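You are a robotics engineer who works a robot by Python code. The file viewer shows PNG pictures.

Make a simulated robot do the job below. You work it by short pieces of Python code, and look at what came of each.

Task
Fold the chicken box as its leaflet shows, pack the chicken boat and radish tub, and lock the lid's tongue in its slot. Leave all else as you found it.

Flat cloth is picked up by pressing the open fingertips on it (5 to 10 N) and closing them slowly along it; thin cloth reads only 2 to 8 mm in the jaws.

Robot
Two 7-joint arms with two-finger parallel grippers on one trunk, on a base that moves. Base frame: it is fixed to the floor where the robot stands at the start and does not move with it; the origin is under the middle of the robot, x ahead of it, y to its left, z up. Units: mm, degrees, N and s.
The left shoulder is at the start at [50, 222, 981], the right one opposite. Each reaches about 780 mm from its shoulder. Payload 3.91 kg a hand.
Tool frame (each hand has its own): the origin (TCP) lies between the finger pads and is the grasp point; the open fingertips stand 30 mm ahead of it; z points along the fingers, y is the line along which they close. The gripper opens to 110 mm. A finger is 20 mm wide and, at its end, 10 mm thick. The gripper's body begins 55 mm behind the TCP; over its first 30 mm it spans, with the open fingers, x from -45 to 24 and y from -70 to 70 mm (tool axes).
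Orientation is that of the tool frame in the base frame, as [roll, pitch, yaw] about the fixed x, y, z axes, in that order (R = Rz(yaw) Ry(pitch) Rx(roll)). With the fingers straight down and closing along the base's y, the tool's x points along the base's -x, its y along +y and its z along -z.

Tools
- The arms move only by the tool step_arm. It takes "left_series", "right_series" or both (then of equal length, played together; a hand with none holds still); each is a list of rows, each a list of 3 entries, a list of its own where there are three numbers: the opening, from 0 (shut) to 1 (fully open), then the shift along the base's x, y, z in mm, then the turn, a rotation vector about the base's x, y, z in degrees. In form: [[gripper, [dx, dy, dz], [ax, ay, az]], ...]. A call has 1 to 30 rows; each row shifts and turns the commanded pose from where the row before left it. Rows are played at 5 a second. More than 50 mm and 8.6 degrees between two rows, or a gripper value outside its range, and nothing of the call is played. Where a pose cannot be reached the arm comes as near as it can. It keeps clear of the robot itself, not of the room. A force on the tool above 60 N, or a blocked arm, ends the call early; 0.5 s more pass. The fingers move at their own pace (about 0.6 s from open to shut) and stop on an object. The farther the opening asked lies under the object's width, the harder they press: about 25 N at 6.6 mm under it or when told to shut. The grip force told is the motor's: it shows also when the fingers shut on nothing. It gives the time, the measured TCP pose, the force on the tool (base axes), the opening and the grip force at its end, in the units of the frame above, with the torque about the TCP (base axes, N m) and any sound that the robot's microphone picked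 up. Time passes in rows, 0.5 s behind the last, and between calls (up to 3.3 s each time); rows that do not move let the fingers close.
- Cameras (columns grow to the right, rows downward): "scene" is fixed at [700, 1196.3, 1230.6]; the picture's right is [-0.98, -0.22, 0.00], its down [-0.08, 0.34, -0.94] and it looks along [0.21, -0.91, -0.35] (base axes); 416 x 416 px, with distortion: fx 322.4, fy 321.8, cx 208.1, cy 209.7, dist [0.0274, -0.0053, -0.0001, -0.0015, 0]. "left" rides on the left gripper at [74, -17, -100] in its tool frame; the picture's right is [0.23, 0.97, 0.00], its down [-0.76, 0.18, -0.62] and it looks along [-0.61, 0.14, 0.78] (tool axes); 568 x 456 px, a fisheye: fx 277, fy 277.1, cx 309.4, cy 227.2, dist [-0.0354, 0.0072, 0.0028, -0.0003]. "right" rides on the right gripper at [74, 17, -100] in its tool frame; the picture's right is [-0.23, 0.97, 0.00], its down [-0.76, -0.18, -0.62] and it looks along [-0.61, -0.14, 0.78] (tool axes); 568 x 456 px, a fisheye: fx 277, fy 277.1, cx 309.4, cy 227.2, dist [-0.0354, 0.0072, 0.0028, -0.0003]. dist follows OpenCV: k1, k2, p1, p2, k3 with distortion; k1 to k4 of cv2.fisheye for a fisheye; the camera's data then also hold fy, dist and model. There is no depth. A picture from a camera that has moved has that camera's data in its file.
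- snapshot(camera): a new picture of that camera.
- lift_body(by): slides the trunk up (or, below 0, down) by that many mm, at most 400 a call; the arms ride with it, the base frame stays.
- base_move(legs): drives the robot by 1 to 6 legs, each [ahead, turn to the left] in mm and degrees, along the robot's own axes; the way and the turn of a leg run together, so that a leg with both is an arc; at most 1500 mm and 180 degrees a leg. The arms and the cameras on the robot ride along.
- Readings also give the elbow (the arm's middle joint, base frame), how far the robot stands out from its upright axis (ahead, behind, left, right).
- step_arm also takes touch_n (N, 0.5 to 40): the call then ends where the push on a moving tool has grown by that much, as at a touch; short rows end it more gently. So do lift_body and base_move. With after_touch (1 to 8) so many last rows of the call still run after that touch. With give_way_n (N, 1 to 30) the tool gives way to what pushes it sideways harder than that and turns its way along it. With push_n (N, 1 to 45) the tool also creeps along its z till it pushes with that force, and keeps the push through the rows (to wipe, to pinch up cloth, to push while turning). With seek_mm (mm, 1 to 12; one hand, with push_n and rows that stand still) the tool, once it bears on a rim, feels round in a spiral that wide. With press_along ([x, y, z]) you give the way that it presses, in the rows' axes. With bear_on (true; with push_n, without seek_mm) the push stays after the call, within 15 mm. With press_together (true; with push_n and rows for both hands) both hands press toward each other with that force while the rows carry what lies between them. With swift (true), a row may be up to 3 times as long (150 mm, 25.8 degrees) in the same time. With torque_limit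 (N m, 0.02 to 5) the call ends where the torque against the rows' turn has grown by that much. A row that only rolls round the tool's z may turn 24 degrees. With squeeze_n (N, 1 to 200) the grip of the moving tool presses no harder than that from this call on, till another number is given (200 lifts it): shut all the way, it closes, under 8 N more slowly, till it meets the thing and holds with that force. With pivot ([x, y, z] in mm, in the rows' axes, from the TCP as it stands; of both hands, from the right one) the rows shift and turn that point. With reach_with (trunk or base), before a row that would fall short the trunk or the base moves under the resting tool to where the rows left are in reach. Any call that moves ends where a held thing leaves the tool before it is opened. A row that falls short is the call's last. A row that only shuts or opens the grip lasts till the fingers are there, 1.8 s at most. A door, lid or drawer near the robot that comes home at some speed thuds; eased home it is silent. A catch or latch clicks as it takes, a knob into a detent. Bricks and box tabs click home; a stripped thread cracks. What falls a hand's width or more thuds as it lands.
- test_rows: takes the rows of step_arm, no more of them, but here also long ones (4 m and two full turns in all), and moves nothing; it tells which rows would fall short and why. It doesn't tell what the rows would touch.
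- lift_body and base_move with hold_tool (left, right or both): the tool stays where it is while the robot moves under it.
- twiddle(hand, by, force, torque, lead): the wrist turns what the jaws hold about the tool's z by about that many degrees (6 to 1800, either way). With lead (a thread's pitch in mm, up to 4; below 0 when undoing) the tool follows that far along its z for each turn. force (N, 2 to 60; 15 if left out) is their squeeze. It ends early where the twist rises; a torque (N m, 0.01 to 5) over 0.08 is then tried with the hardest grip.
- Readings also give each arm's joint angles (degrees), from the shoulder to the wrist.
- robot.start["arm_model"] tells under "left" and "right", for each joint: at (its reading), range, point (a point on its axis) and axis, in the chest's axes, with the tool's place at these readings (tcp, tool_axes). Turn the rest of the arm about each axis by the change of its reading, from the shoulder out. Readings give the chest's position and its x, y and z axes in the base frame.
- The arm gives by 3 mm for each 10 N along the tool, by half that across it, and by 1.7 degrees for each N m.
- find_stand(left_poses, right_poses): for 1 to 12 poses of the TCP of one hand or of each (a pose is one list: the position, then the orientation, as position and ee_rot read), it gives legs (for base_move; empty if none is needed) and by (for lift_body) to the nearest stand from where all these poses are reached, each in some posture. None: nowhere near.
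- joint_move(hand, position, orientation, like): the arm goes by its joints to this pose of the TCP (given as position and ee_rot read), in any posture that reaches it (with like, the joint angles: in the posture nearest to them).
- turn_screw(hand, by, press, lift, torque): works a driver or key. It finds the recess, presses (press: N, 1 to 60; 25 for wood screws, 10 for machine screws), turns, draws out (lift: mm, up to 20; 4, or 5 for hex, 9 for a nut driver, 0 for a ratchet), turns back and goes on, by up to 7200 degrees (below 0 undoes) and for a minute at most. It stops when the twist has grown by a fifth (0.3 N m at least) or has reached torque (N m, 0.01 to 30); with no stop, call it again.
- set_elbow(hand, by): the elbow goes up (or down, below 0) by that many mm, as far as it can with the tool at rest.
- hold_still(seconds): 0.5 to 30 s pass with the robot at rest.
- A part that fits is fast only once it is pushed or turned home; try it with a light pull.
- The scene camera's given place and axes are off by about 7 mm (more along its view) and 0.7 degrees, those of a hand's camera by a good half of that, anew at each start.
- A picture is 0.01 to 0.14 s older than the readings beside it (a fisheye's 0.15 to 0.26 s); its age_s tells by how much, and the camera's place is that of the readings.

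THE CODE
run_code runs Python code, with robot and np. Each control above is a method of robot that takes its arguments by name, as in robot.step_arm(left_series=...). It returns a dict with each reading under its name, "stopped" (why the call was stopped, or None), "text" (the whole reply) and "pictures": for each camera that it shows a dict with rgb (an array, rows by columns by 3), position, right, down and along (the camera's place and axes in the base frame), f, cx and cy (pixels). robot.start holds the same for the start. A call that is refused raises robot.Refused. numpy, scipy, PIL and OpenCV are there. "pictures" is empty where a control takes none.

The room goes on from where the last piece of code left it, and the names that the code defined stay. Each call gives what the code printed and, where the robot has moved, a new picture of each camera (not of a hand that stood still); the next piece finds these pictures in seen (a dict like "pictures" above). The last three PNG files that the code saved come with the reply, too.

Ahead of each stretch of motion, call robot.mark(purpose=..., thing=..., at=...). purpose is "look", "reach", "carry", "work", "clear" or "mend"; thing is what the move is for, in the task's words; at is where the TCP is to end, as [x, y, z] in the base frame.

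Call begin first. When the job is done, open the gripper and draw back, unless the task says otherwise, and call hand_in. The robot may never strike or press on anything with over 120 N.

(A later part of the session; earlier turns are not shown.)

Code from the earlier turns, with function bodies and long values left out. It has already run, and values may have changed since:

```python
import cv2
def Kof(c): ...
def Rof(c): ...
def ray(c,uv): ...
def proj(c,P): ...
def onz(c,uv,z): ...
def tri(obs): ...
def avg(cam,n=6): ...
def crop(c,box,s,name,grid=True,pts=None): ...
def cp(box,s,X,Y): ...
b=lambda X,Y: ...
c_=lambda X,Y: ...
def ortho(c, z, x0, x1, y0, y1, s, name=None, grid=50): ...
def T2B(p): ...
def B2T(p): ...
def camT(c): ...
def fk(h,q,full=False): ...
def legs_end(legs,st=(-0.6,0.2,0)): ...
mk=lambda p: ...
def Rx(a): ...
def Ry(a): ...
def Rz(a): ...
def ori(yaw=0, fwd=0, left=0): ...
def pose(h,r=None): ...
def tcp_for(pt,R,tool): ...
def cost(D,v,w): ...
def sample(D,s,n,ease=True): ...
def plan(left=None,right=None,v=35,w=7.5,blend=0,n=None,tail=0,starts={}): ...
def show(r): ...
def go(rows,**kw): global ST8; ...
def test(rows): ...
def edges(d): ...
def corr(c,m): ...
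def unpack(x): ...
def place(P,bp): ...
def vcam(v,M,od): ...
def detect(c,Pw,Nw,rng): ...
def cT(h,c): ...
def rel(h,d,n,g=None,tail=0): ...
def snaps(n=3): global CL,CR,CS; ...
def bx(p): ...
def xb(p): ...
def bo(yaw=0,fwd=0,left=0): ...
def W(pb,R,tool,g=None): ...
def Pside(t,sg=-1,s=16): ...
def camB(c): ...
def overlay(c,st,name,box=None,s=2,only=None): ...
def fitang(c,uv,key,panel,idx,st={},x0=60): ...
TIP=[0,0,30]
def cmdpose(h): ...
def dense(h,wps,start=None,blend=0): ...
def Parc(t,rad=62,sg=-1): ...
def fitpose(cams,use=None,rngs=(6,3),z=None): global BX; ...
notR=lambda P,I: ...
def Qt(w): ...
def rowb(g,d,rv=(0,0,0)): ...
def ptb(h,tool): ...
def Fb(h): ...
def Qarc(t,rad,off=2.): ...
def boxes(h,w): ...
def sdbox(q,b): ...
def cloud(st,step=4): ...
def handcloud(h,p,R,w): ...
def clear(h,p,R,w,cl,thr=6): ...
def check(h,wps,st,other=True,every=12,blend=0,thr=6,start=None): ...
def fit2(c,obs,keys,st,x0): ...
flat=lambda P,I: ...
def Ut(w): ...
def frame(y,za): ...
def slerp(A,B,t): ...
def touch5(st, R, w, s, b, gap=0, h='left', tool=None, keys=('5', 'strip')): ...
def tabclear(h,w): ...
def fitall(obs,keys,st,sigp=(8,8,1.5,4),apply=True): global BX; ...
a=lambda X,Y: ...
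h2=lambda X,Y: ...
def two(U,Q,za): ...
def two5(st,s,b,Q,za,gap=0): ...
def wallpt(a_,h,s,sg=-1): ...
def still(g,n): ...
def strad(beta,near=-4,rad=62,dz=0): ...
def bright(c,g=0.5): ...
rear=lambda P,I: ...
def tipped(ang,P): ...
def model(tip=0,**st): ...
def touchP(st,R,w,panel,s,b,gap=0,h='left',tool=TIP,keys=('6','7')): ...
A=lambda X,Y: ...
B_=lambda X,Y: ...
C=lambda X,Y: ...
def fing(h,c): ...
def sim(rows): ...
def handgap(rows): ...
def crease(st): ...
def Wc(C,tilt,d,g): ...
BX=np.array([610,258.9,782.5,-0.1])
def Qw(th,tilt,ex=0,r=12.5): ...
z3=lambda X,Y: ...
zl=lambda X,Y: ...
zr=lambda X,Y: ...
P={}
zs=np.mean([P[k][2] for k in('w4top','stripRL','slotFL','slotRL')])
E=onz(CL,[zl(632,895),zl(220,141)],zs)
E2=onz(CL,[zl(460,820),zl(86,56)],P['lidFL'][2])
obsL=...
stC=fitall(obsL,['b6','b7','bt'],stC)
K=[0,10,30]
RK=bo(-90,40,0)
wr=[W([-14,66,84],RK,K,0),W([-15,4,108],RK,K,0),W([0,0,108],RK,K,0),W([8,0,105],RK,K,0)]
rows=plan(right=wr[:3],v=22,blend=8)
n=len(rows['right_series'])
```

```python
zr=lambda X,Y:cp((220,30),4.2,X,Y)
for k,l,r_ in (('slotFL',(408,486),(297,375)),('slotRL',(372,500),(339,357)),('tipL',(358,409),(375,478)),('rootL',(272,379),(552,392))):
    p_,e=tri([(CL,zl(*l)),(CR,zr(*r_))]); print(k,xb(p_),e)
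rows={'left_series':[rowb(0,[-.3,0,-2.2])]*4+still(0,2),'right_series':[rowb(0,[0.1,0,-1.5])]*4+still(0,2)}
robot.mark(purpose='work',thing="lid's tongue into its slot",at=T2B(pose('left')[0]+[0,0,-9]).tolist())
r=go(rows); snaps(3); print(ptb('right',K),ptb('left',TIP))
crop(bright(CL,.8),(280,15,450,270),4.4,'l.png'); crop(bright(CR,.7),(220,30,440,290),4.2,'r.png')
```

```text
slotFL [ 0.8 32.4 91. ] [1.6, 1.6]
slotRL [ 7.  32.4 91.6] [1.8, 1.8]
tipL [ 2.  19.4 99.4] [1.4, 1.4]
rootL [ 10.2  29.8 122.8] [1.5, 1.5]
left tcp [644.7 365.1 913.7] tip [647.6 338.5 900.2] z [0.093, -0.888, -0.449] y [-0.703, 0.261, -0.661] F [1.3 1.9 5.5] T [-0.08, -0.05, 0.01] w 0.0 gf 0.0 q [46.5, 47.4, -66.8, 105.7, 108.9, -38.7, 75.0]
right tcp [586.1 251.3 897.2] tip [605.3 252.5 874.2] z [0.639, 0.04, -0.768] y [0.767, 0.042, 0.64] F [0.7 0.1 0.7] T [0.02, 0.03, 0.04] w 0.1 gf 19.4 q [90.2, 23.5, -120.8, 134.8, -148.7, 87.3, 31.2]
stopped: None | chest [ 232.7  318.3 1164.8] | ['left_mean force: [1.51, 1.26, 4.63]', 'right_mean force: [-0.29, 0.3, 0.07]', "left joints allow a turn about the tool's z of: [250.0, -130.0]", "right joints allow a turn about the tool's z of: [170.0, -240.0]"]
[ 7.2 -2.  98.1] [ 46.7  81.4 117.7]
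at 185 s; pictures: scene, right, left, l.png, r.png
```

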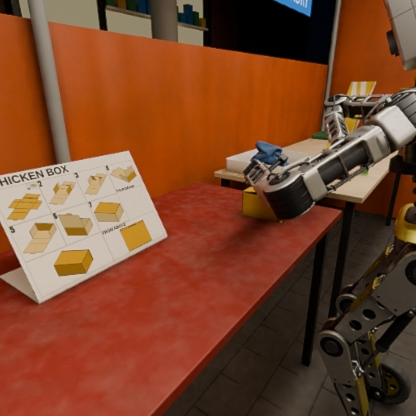

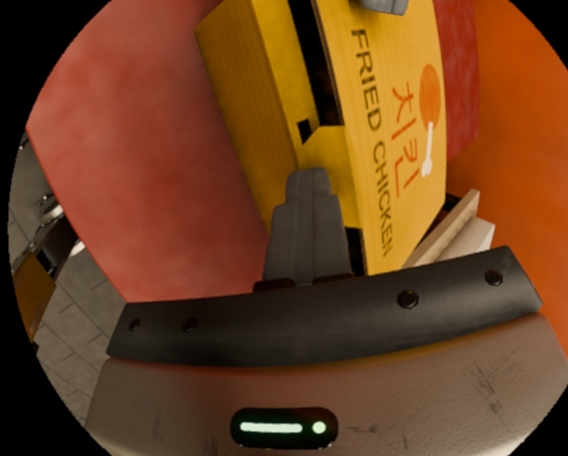

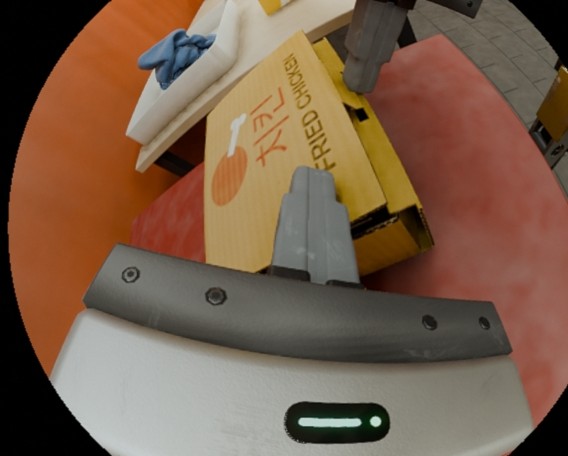

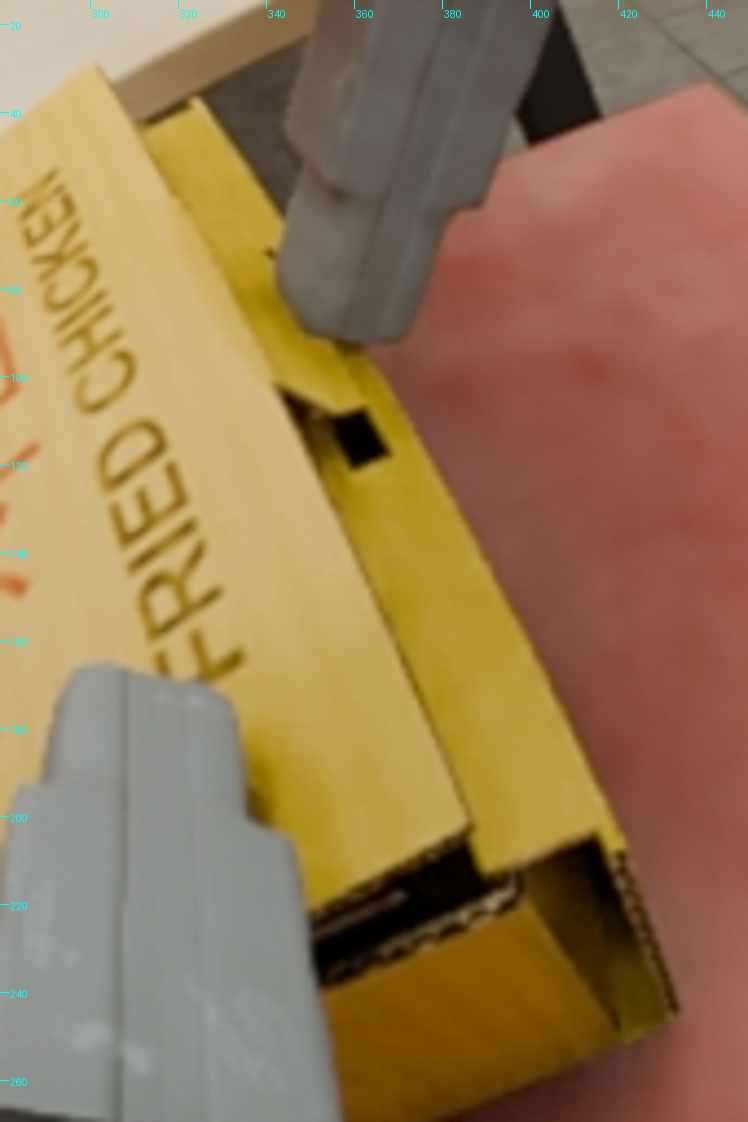

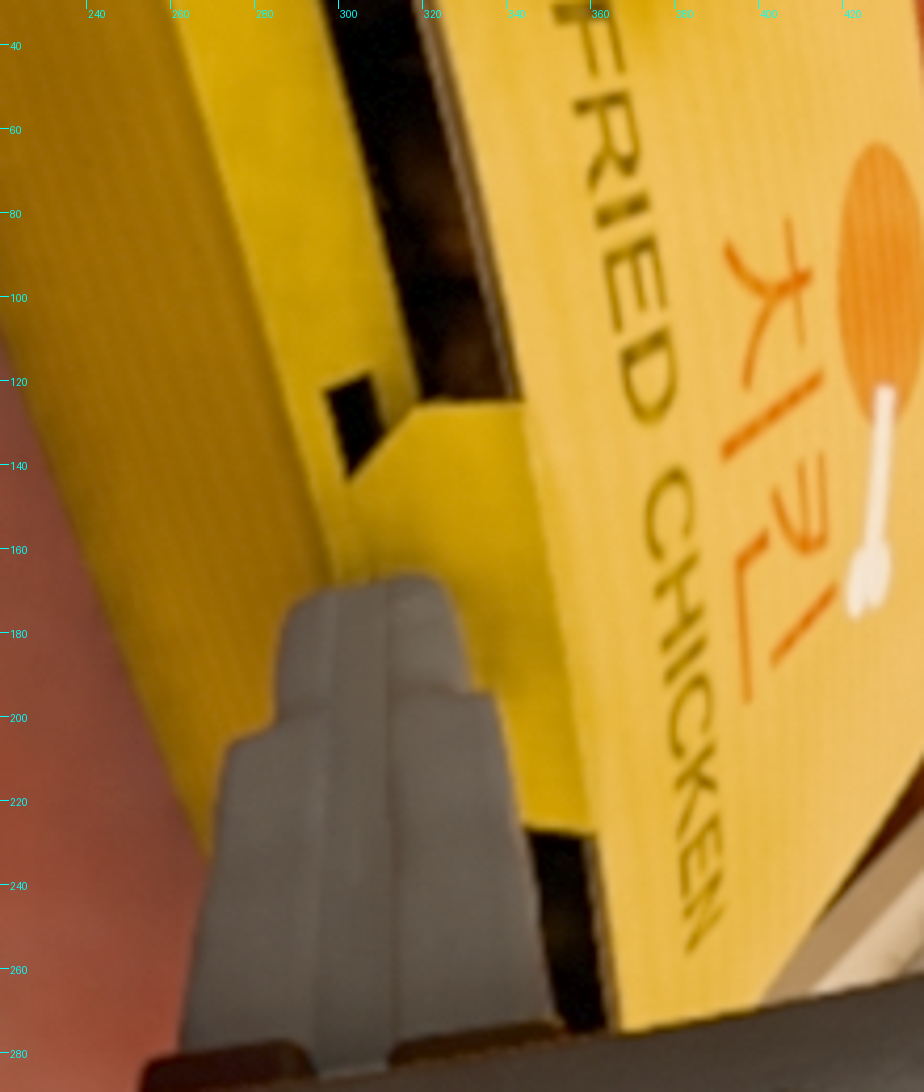

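```python
rows={'left_series':still(0,2)+[rowb(0,[-.3,0,-1.8])]*2+still(0,2),'right_series':[rowb(0,[1.4,0,0])]*2+[rowb(0,[0,0,-.5])]*2+still(0,2)}
r=go(rows); snaps(3); print(ptb('right',K),ptb('left',TIP))
crop(bright(CL,.8),(280,15,450,270),4.4,'l.png'); crop(bright(CR,.7),(220,30,440,290),4.2,'r.png')
```

```text
left tcp [643.  366.  910.6] tip [645.8 339.4 897. ] z [0.094, -0.887, -0.452] y [-0.705, 0.261, -0.66] F [2.3 1.7 2.9] T [-0.08, -0.04, 0.04] w 0.0 gf 0.0 q [46.1, 47.3, -67.0, 105.6, 108.7, -38.5, 74.8]
right tcp [588.4 252.9 897. ] tip [607.5 254.1 873.9] z [0.638, 0.038, -0.769] y [0.768, 0.043, 0.639] F [-2.7 -0.2 -1.6] T [-0.03, 0.1, 0.02] w 0.1 gf 20.0 q [90.2, 23.5, -120.7, 134.1, -148.5, 86.7, 30.7]
stopped: None | chest [ 232.8  318.1 1164.7] | ['left_mean force: [2.25, 0.3, 3.06]', 'right_mean force: [-2.51, 0.46, -1.12]', "left joints allow a turn about the tool's z of: [250.0, -130.0]", "right joints allow a turn about the tool's z of: [170.0, -240.0]"]
[ 9.5 -0.6 97.8] [ 45.   82.4 114.5]
at 186 s; pictures: scene, right, left, l.png, r.png
```

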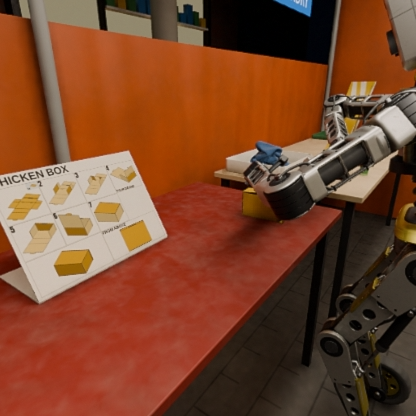

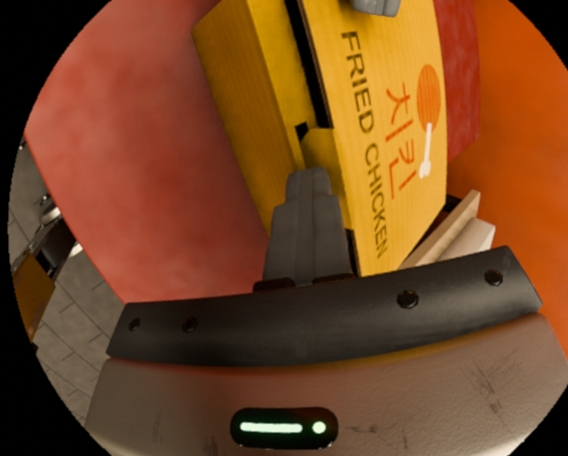

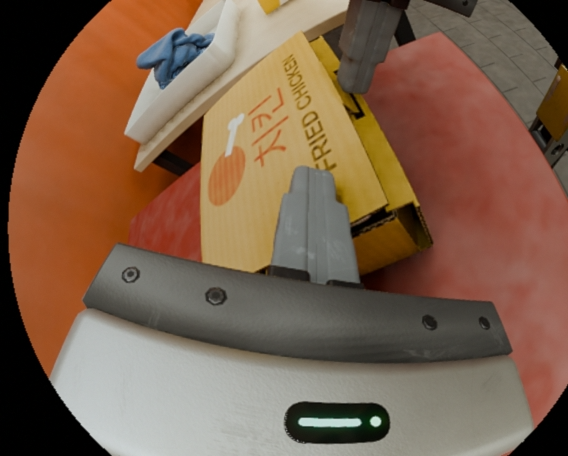

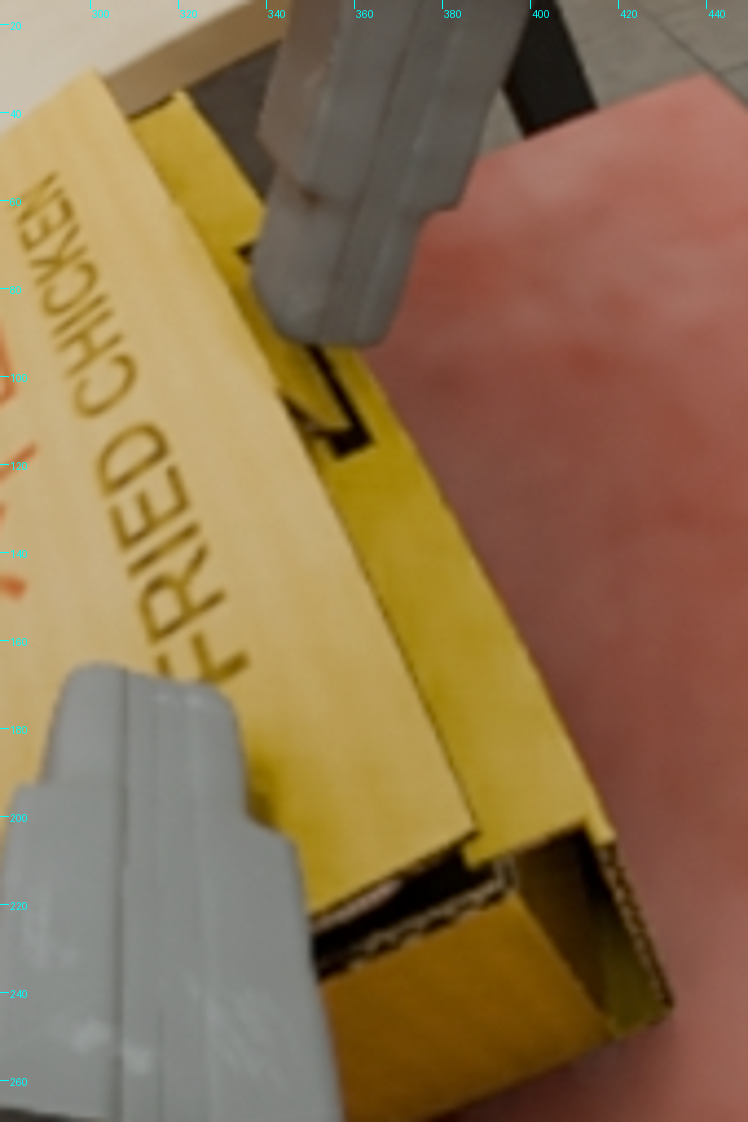

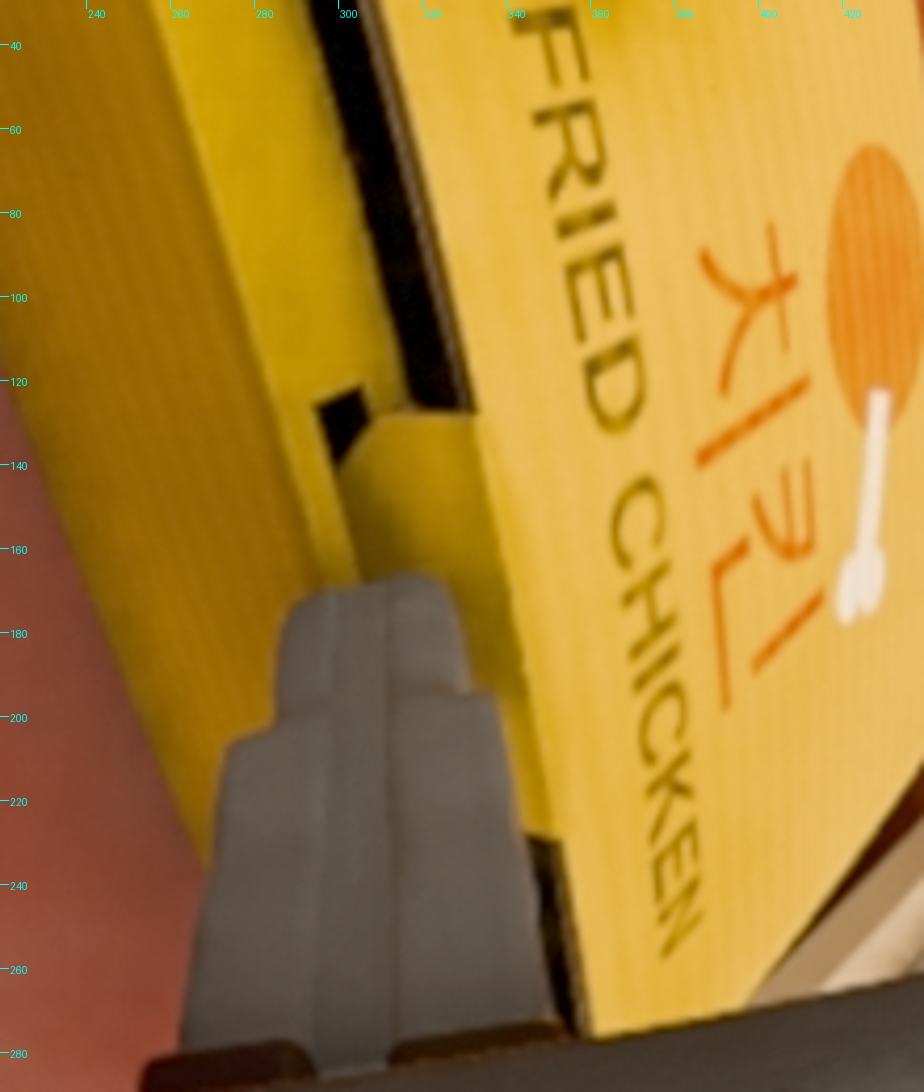

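```python
rows={'left_series':[rowb(0,[-.1,0,-1.5])]*2+[rowb(0,[-.1,0,-3])]*3+[rowb(0,[0,0,-2])]*4,'right_series':[rowb(0,[-3,0,.5]),rowb(0,[-4,0,2]),rowb(0,[-3,0,3])]+still(0,6)}
robot.mark(purpose='work',thing="lid's tongue into its slot",at=T2B(pose('left')[0]+[0,0,-15]).tolist())
r=go(rows,touch_n=12); snaps(3); print(ptb('right',K),ptb('left',TIP))
crop(bright(CL,.8),(170,0,470,300),3.6,'l.png'); crop(bright(CR,.7),(180,0,500,300),3.5,'r.png')
```

```text
left tcp [640.9 364.5 898.7] tip [643.5 337.8 885.4] z [0.088, -0.892, -0.444] y [-0.705, 0.259, -0.66] F [-1.8  1.7  5.8] T [-0.05, 0.02, -0.04] w 0.0 gf 0.1 q [44.2, 46.6, -66.4, 104.3, 109.5, -38.6, 72.1]
right tcp [579.2 251.5 901.4] tip [598.4 252.7 878.4] z [0.639, 0.039, -0.768] y [0.767, 0.044, 0.64] F [-0.4  0.1  0.1] T [-0.05, 0.02, 0.02] w 0.1 gf 19.6 q [90.2, 23.3, -120.3, 136.3, -148.3, 88.8, 31.8]
stopped: stopped in row 9 (left hand): the force on the tool changed by as much as was asked; the commanded pose now lies on the row's line, as far along as the tool got | chest [ 232.5  318.3 1164.7] | ["left joints allow a turn about the tool's z of: [250.0, -130.0]", "right joints allow a turn about the tool's z of: [170.0, -240.0]", 'heard: click', "stopped in row 9 (left hand): the force on the tool changed by as much as was asked; the commanded pose now lies on the row's line, as far along as the tool got"]
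[  0.4  -1.4 102.3] [ 42.7  80.9 102.9]
at 189 s; pictures: scene, right, left, l.png, r.png
```

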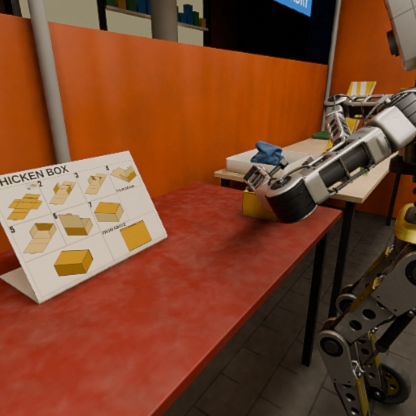

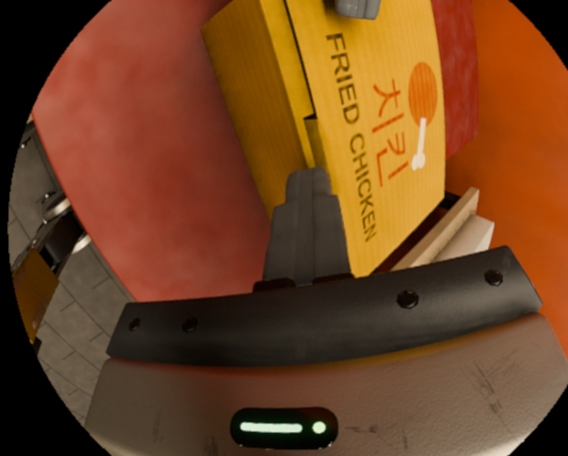

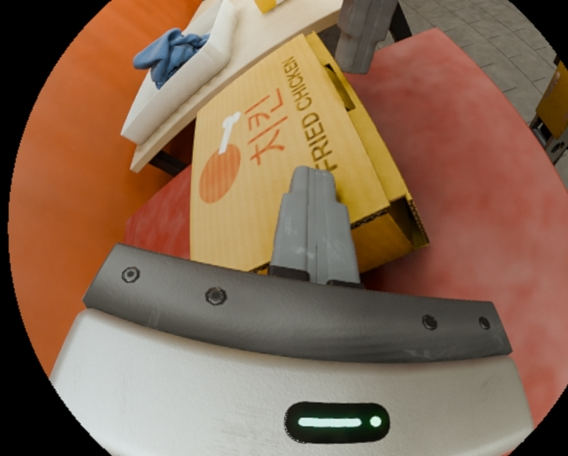

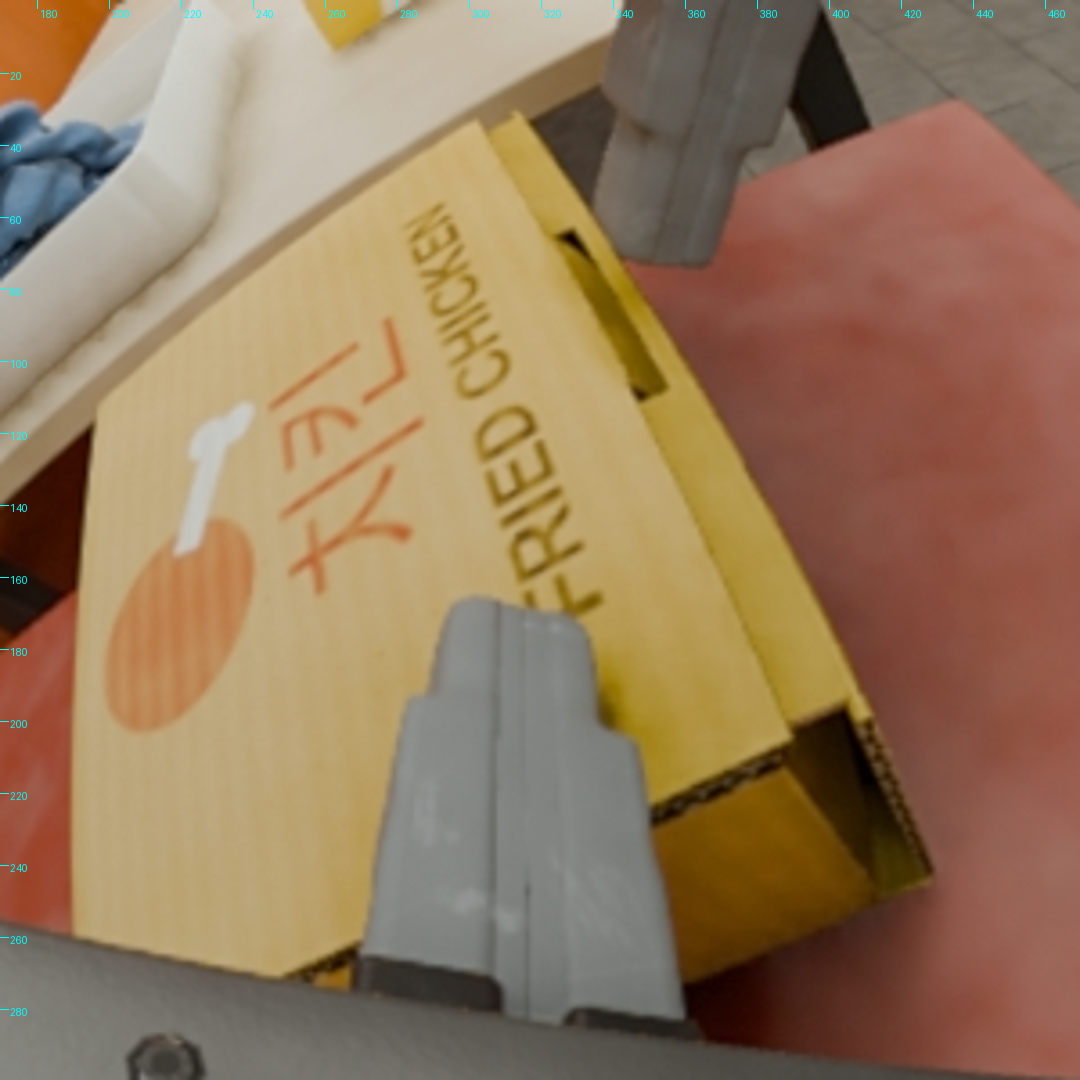

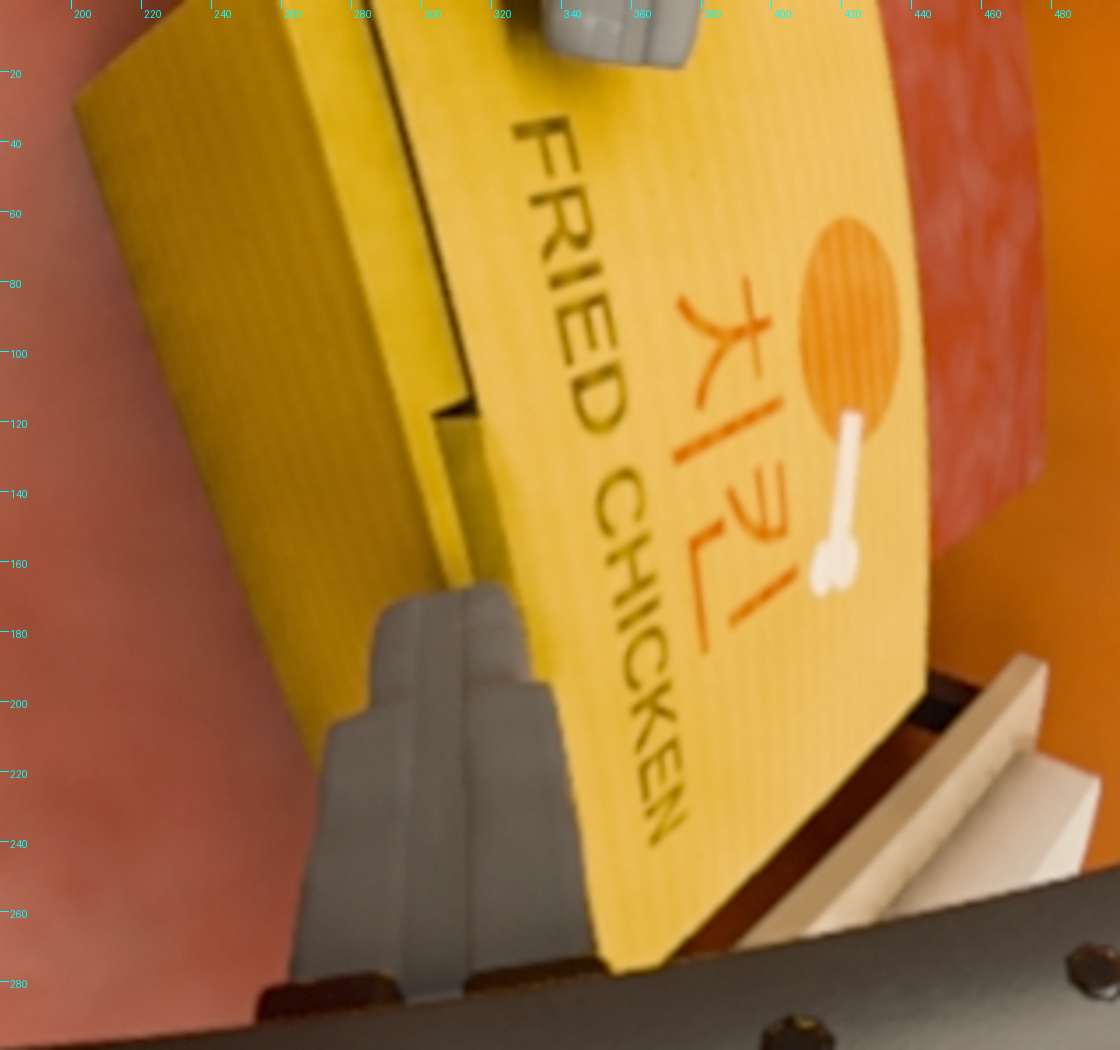

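```python
CRp=CR
robot.mark(purpose='clear',thing='lid of the chicken box',at=T2B(pose('left')[0]+[0,0,20]).tolist())
r=go({'left_series':[rowb(0,[0,0,2]),rowb(0,[0,1,5]),rowb(0,[0,4,8]),rowb(0,[0,3,5])]}); snaps(3); print(ptb('left',TIP))
crop(bright(CL,.8),(170,0,470,300),3.6,'l.png'); crop(bright(CR,.7),(180,0,500,300),3.5,'r.png')
print(cv2.phaseCorrelate(np.float32(CRp['rgb'][60:240,325:385].mean(2)),np.float32(CR['rgb'][60:240,325:385].mean(2))))
```

```text
left tcp [641.2 373.  918.4] tip [644.  346.3 905. ] z [0.093, -0.89, -0.447] y [-0.706, 0.258, -0.66] F [-0.4  0.6 -0.4] T [-0.02, 0.01, 0.0] w 0.0 gf 0.0 q [45.7, 48.7, -65.4, 106.5, 109.9, -39.9, 74.4]
right tcp [579.6 251.3 901.3] tip [598.8 252.5 878.3] z [0.639, 0.039, -0.768] y [0.767, 0.044, 0.64] F [-0.5 -0.   0.5] T [0.0, 0.02, -0.04] w 0.1 gf 19.4 q [90.2, 23.3, -120.3, 136.3, -148.3, 88.8, 31.8]
stopped: None | chest [ 232.9  318.1 1164.7] | ["left joints allow a turn about the tool's z of: [250.0, -130.0]"]
[ 43.6  89.4 122.5]
((-0.6040158367208157, -0.22112292954192014), 1.0561472359410038)
at 190 s; pictures: scene, left, l.png, r.png
```

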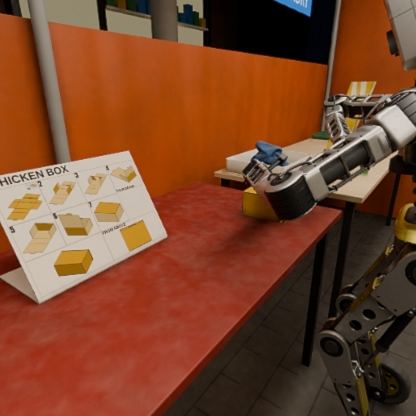

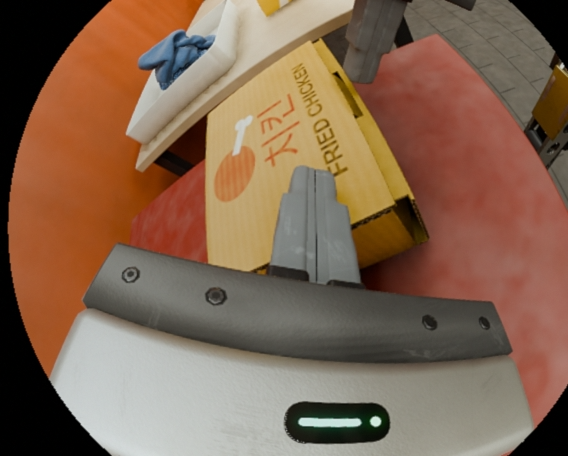

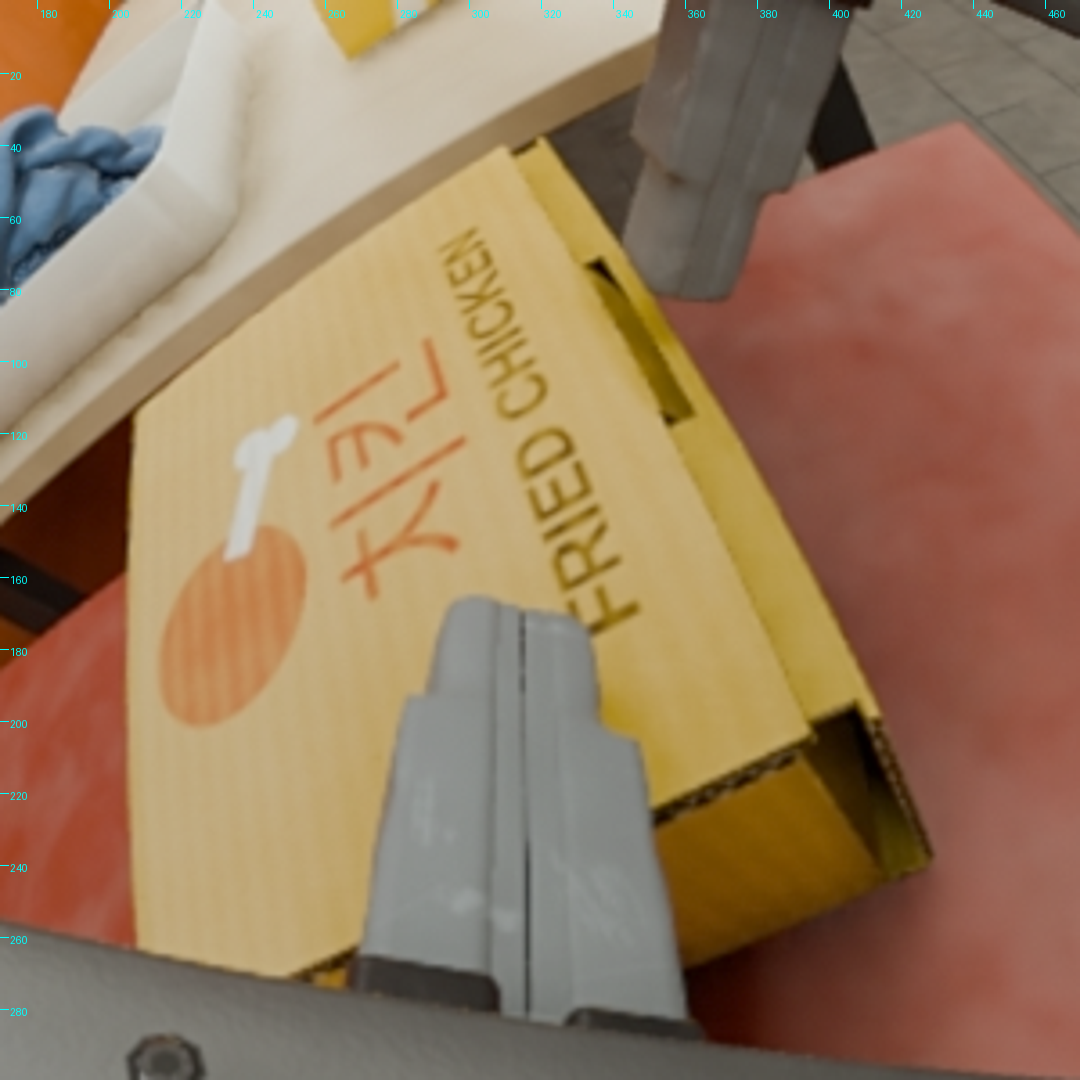

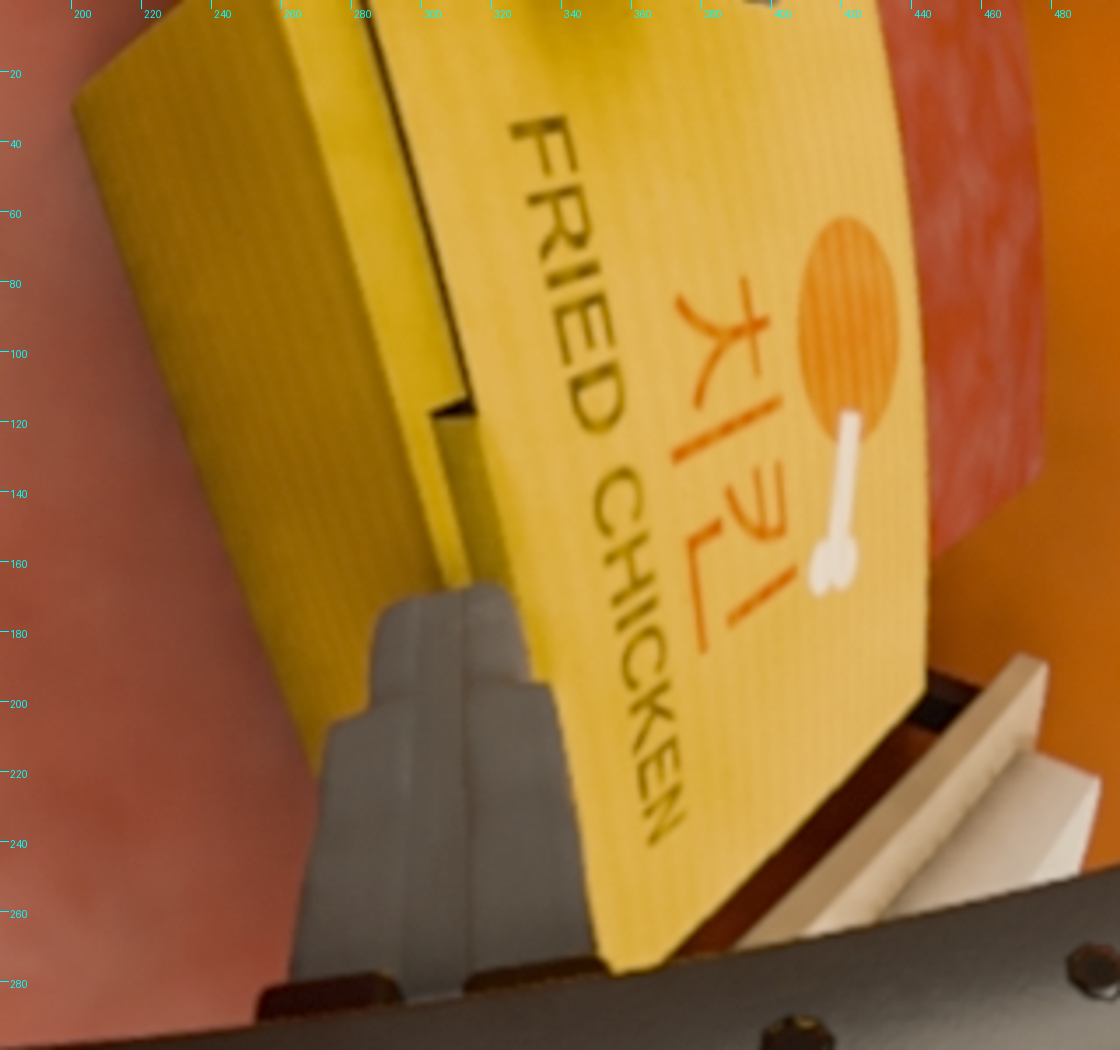

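```python
pl,Rl=pose('left'); pr,Rr=pose('right')
wl=[(pl+[0,35,35],Rl,0.1),((630,500,1020),bo(30,4,-35),1.0)]
wr=[(pr+[-14,-10,30],Rr,0.1),((570,130,1000),bo(-75,20,0),1.0)]
rows=plan(left=wl,right=wr,v=26,blend=15); test(rows); print(handgap(rows))
stF={**stC,'b6':89,'b7':91,'bt':80}
check('left',wl,stF,other=False,blend=15); check('right',wr,stF,other=False,blend=15)
if 'every row' in robot.test_rows(**rows)['text']:
    robot.mark(purpose='clear',thing='chicken box',at=T2B(wl[-1][0]).tolist())
    r=go(rows); snaps(4)
    overlay(CL,stF,'l.png',only=('4','7','sideL')); crop(CS,(0,60,416,330),2.7,'s.png'); crop(CS,(220,150,330,240),9,'r.png')
```

```text
{'left_series': 8, 'right_series': 8} right hand would fall short: row 3, 4, 5, 6, 7 (row 3: joint 4 at its end (1 is at the shoulder); short by 9.0 mm and 2.0 degrees; another posture of the arm reaches the last pose; with reach_with the robot looks for a place from which the rows are in reach)
[84, 111, 141, 163, 182, 204, 227, 239]
at 190 s; pictures: scene
```

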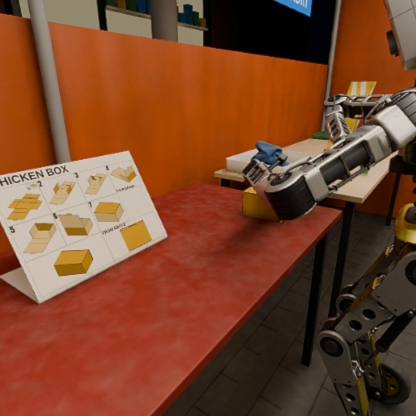

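```python
wr=[(pr+[-3,-8,32],bo(-88,33,0),0.1),((590,110,1010),bo(-75,4,0),1.0)]
rows=plan(left=wl,right=wr,v=26,blend=15); test(rows); check('right',wr,stF,other=False,blend=15)
if 'every row' in robot.test_rows(**rows)['text']:
    robot.mark(purpose='clear',thing='chicken box',at=T2B(wl[-1][0]).tolist())
    r=go(rows); snaps(4)
    overlay(CL,stF,'l.png',only=('4','7','sideL')); crop(CS,(0,60,416,330),2.7,'s.png'); crop(CS,(220,150,330,240),9,'r.png')
```

```text
{'left_series': 9, 'right_series': 9} every row is in reach
left tcp [ 630.7  501.3 1019.6] tip [633.9 484.4 995. ] z [0.106, -0.565, -0.818] y [-0.543, 0.656, -0.523] F [ 0.3 -0.2  0.1] T [-0.02, -0.04, 0.0] w 110.1 gf 0.1 q [66.5, 64.9, -60.2, 117.2, 103.2, -71.7, 82.2]
right tcp [ 589.9  107.3 1011.1] tip [592.  107.5 981.2] z [0.068, 0.004, -0.998] y [0.948, 0.313, 0.066] F [ 0.8  0.6 -0.9] T [0.01, -0.01, -0.02] w 109.8 gf 0.0 q [114.2, 59.8, -109.5, 127.9, -83.0, 82.3, -41.4]
stopped: None | chest [ 232.9  318.1 1164.7] | ["left joints allow a turn about the tool's z of: [250.0, -90.0]", "right joints allow a turn about the tool's z of: [210.0, -130.0]"]
at 192 s; pictures: scene, right, left, l.png, s.png, r.png
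```

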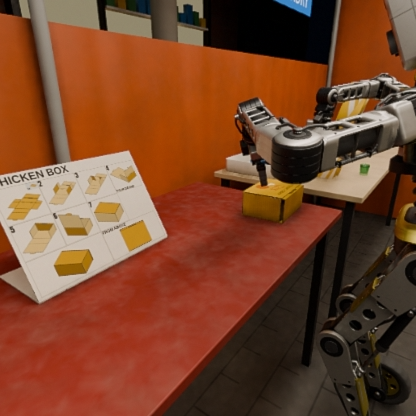

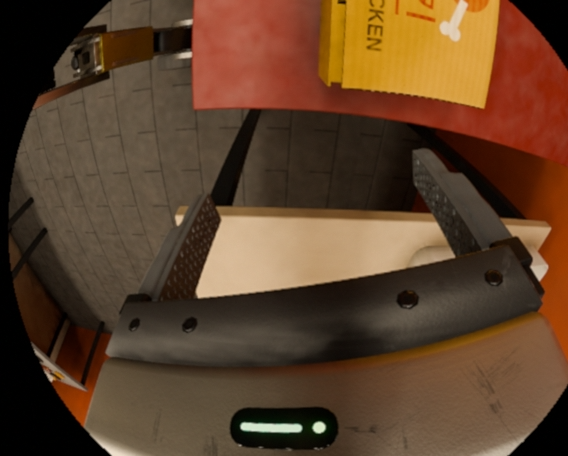

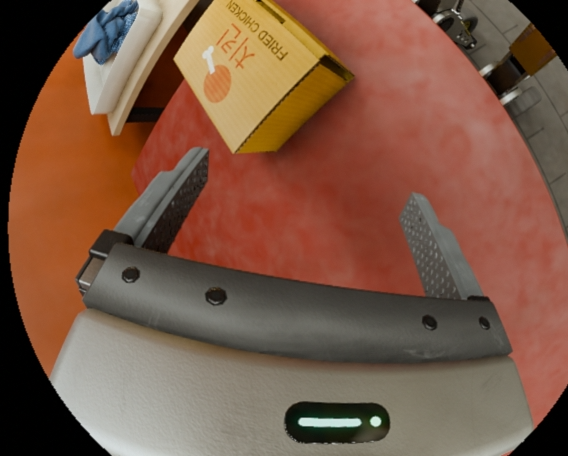

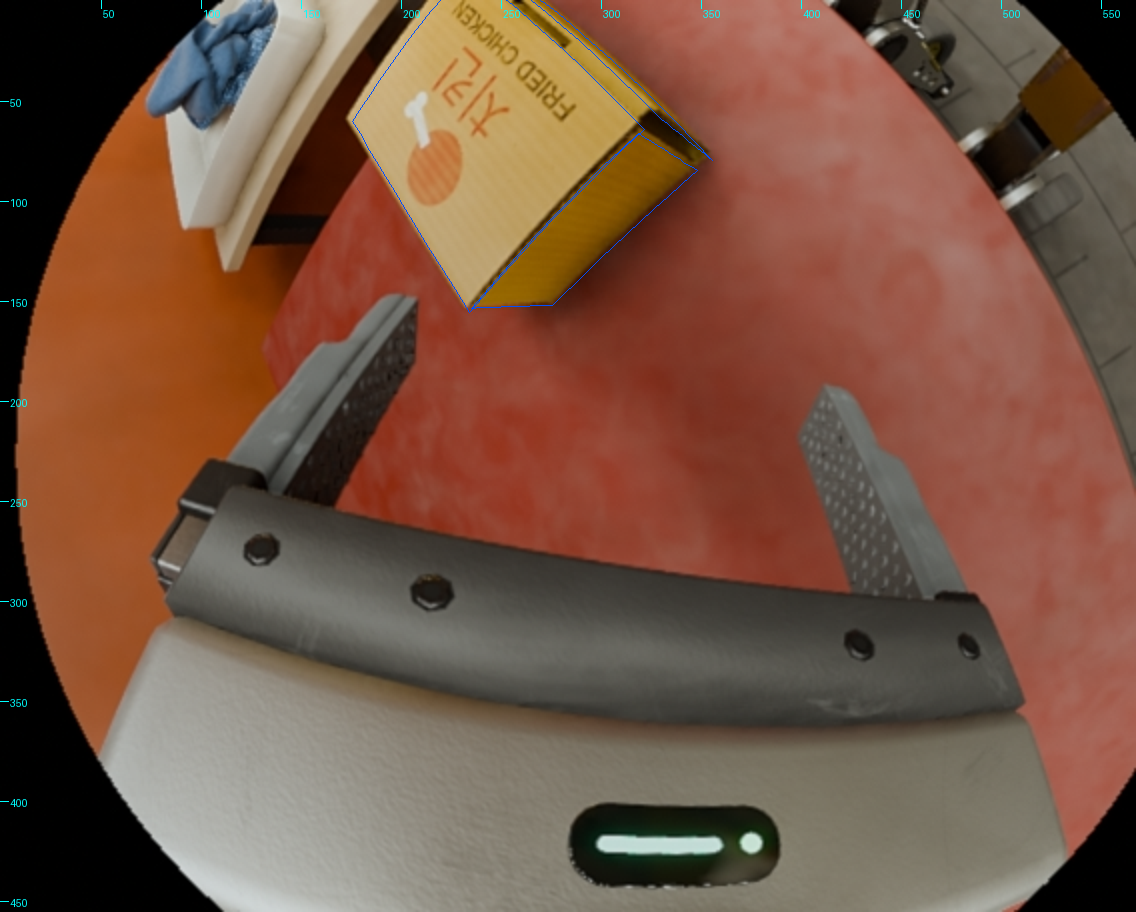

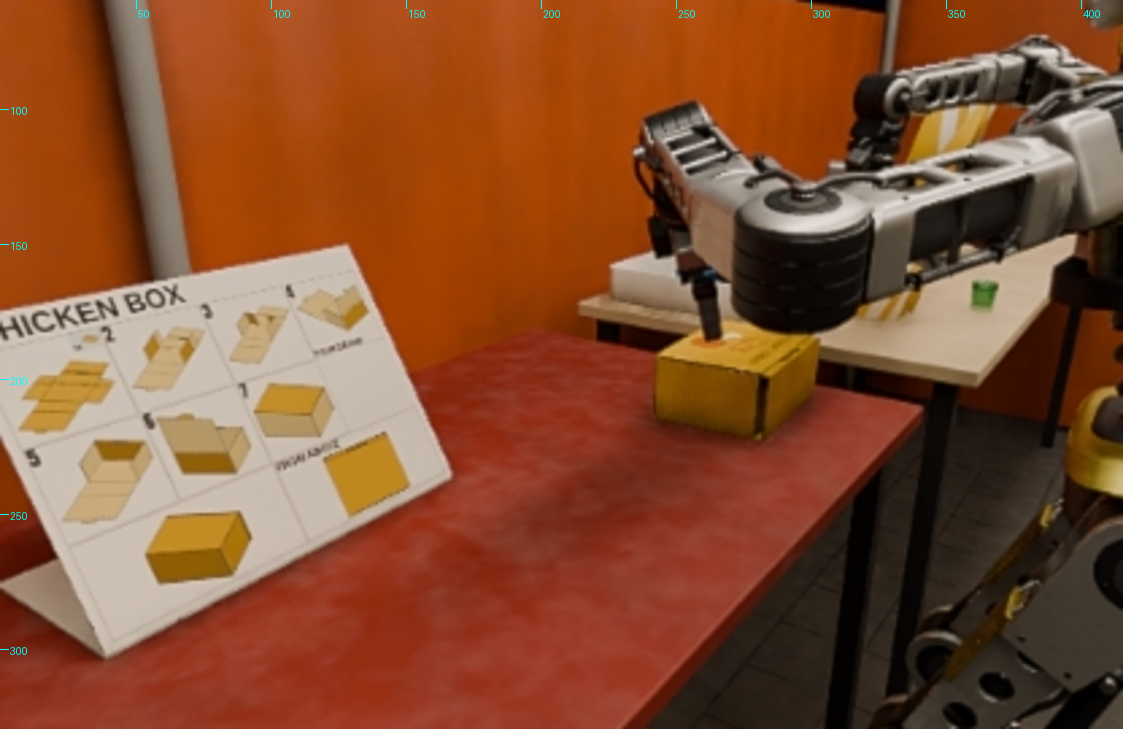

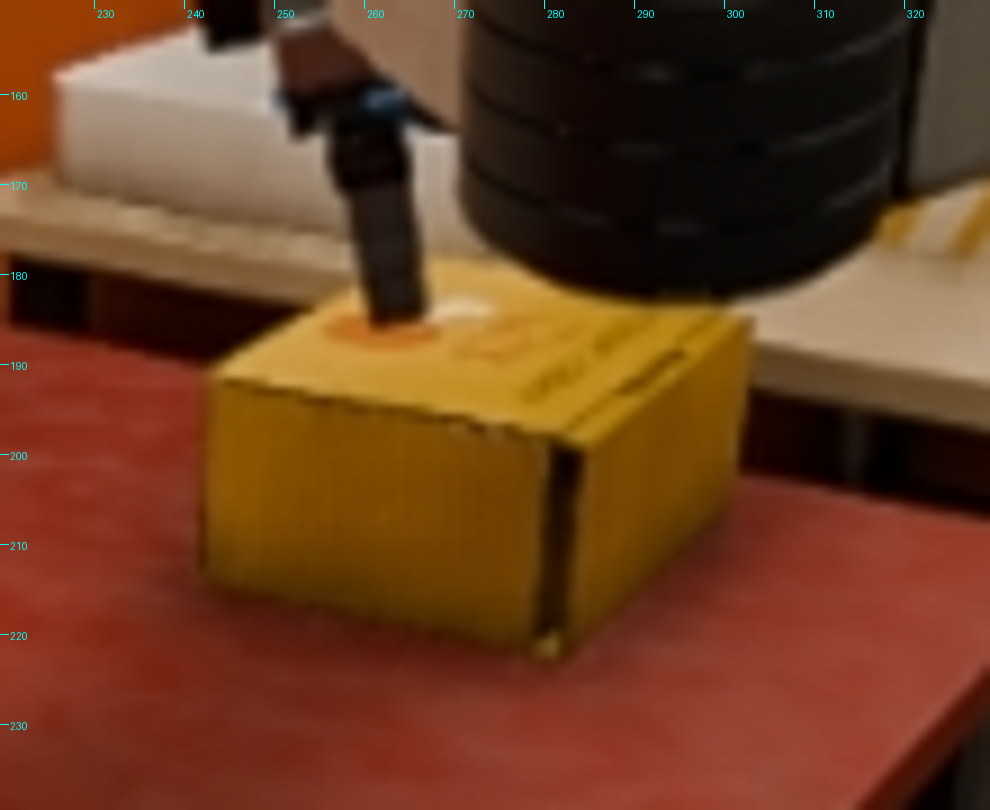

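Request:
hand_in()

```text
Handed in.
```

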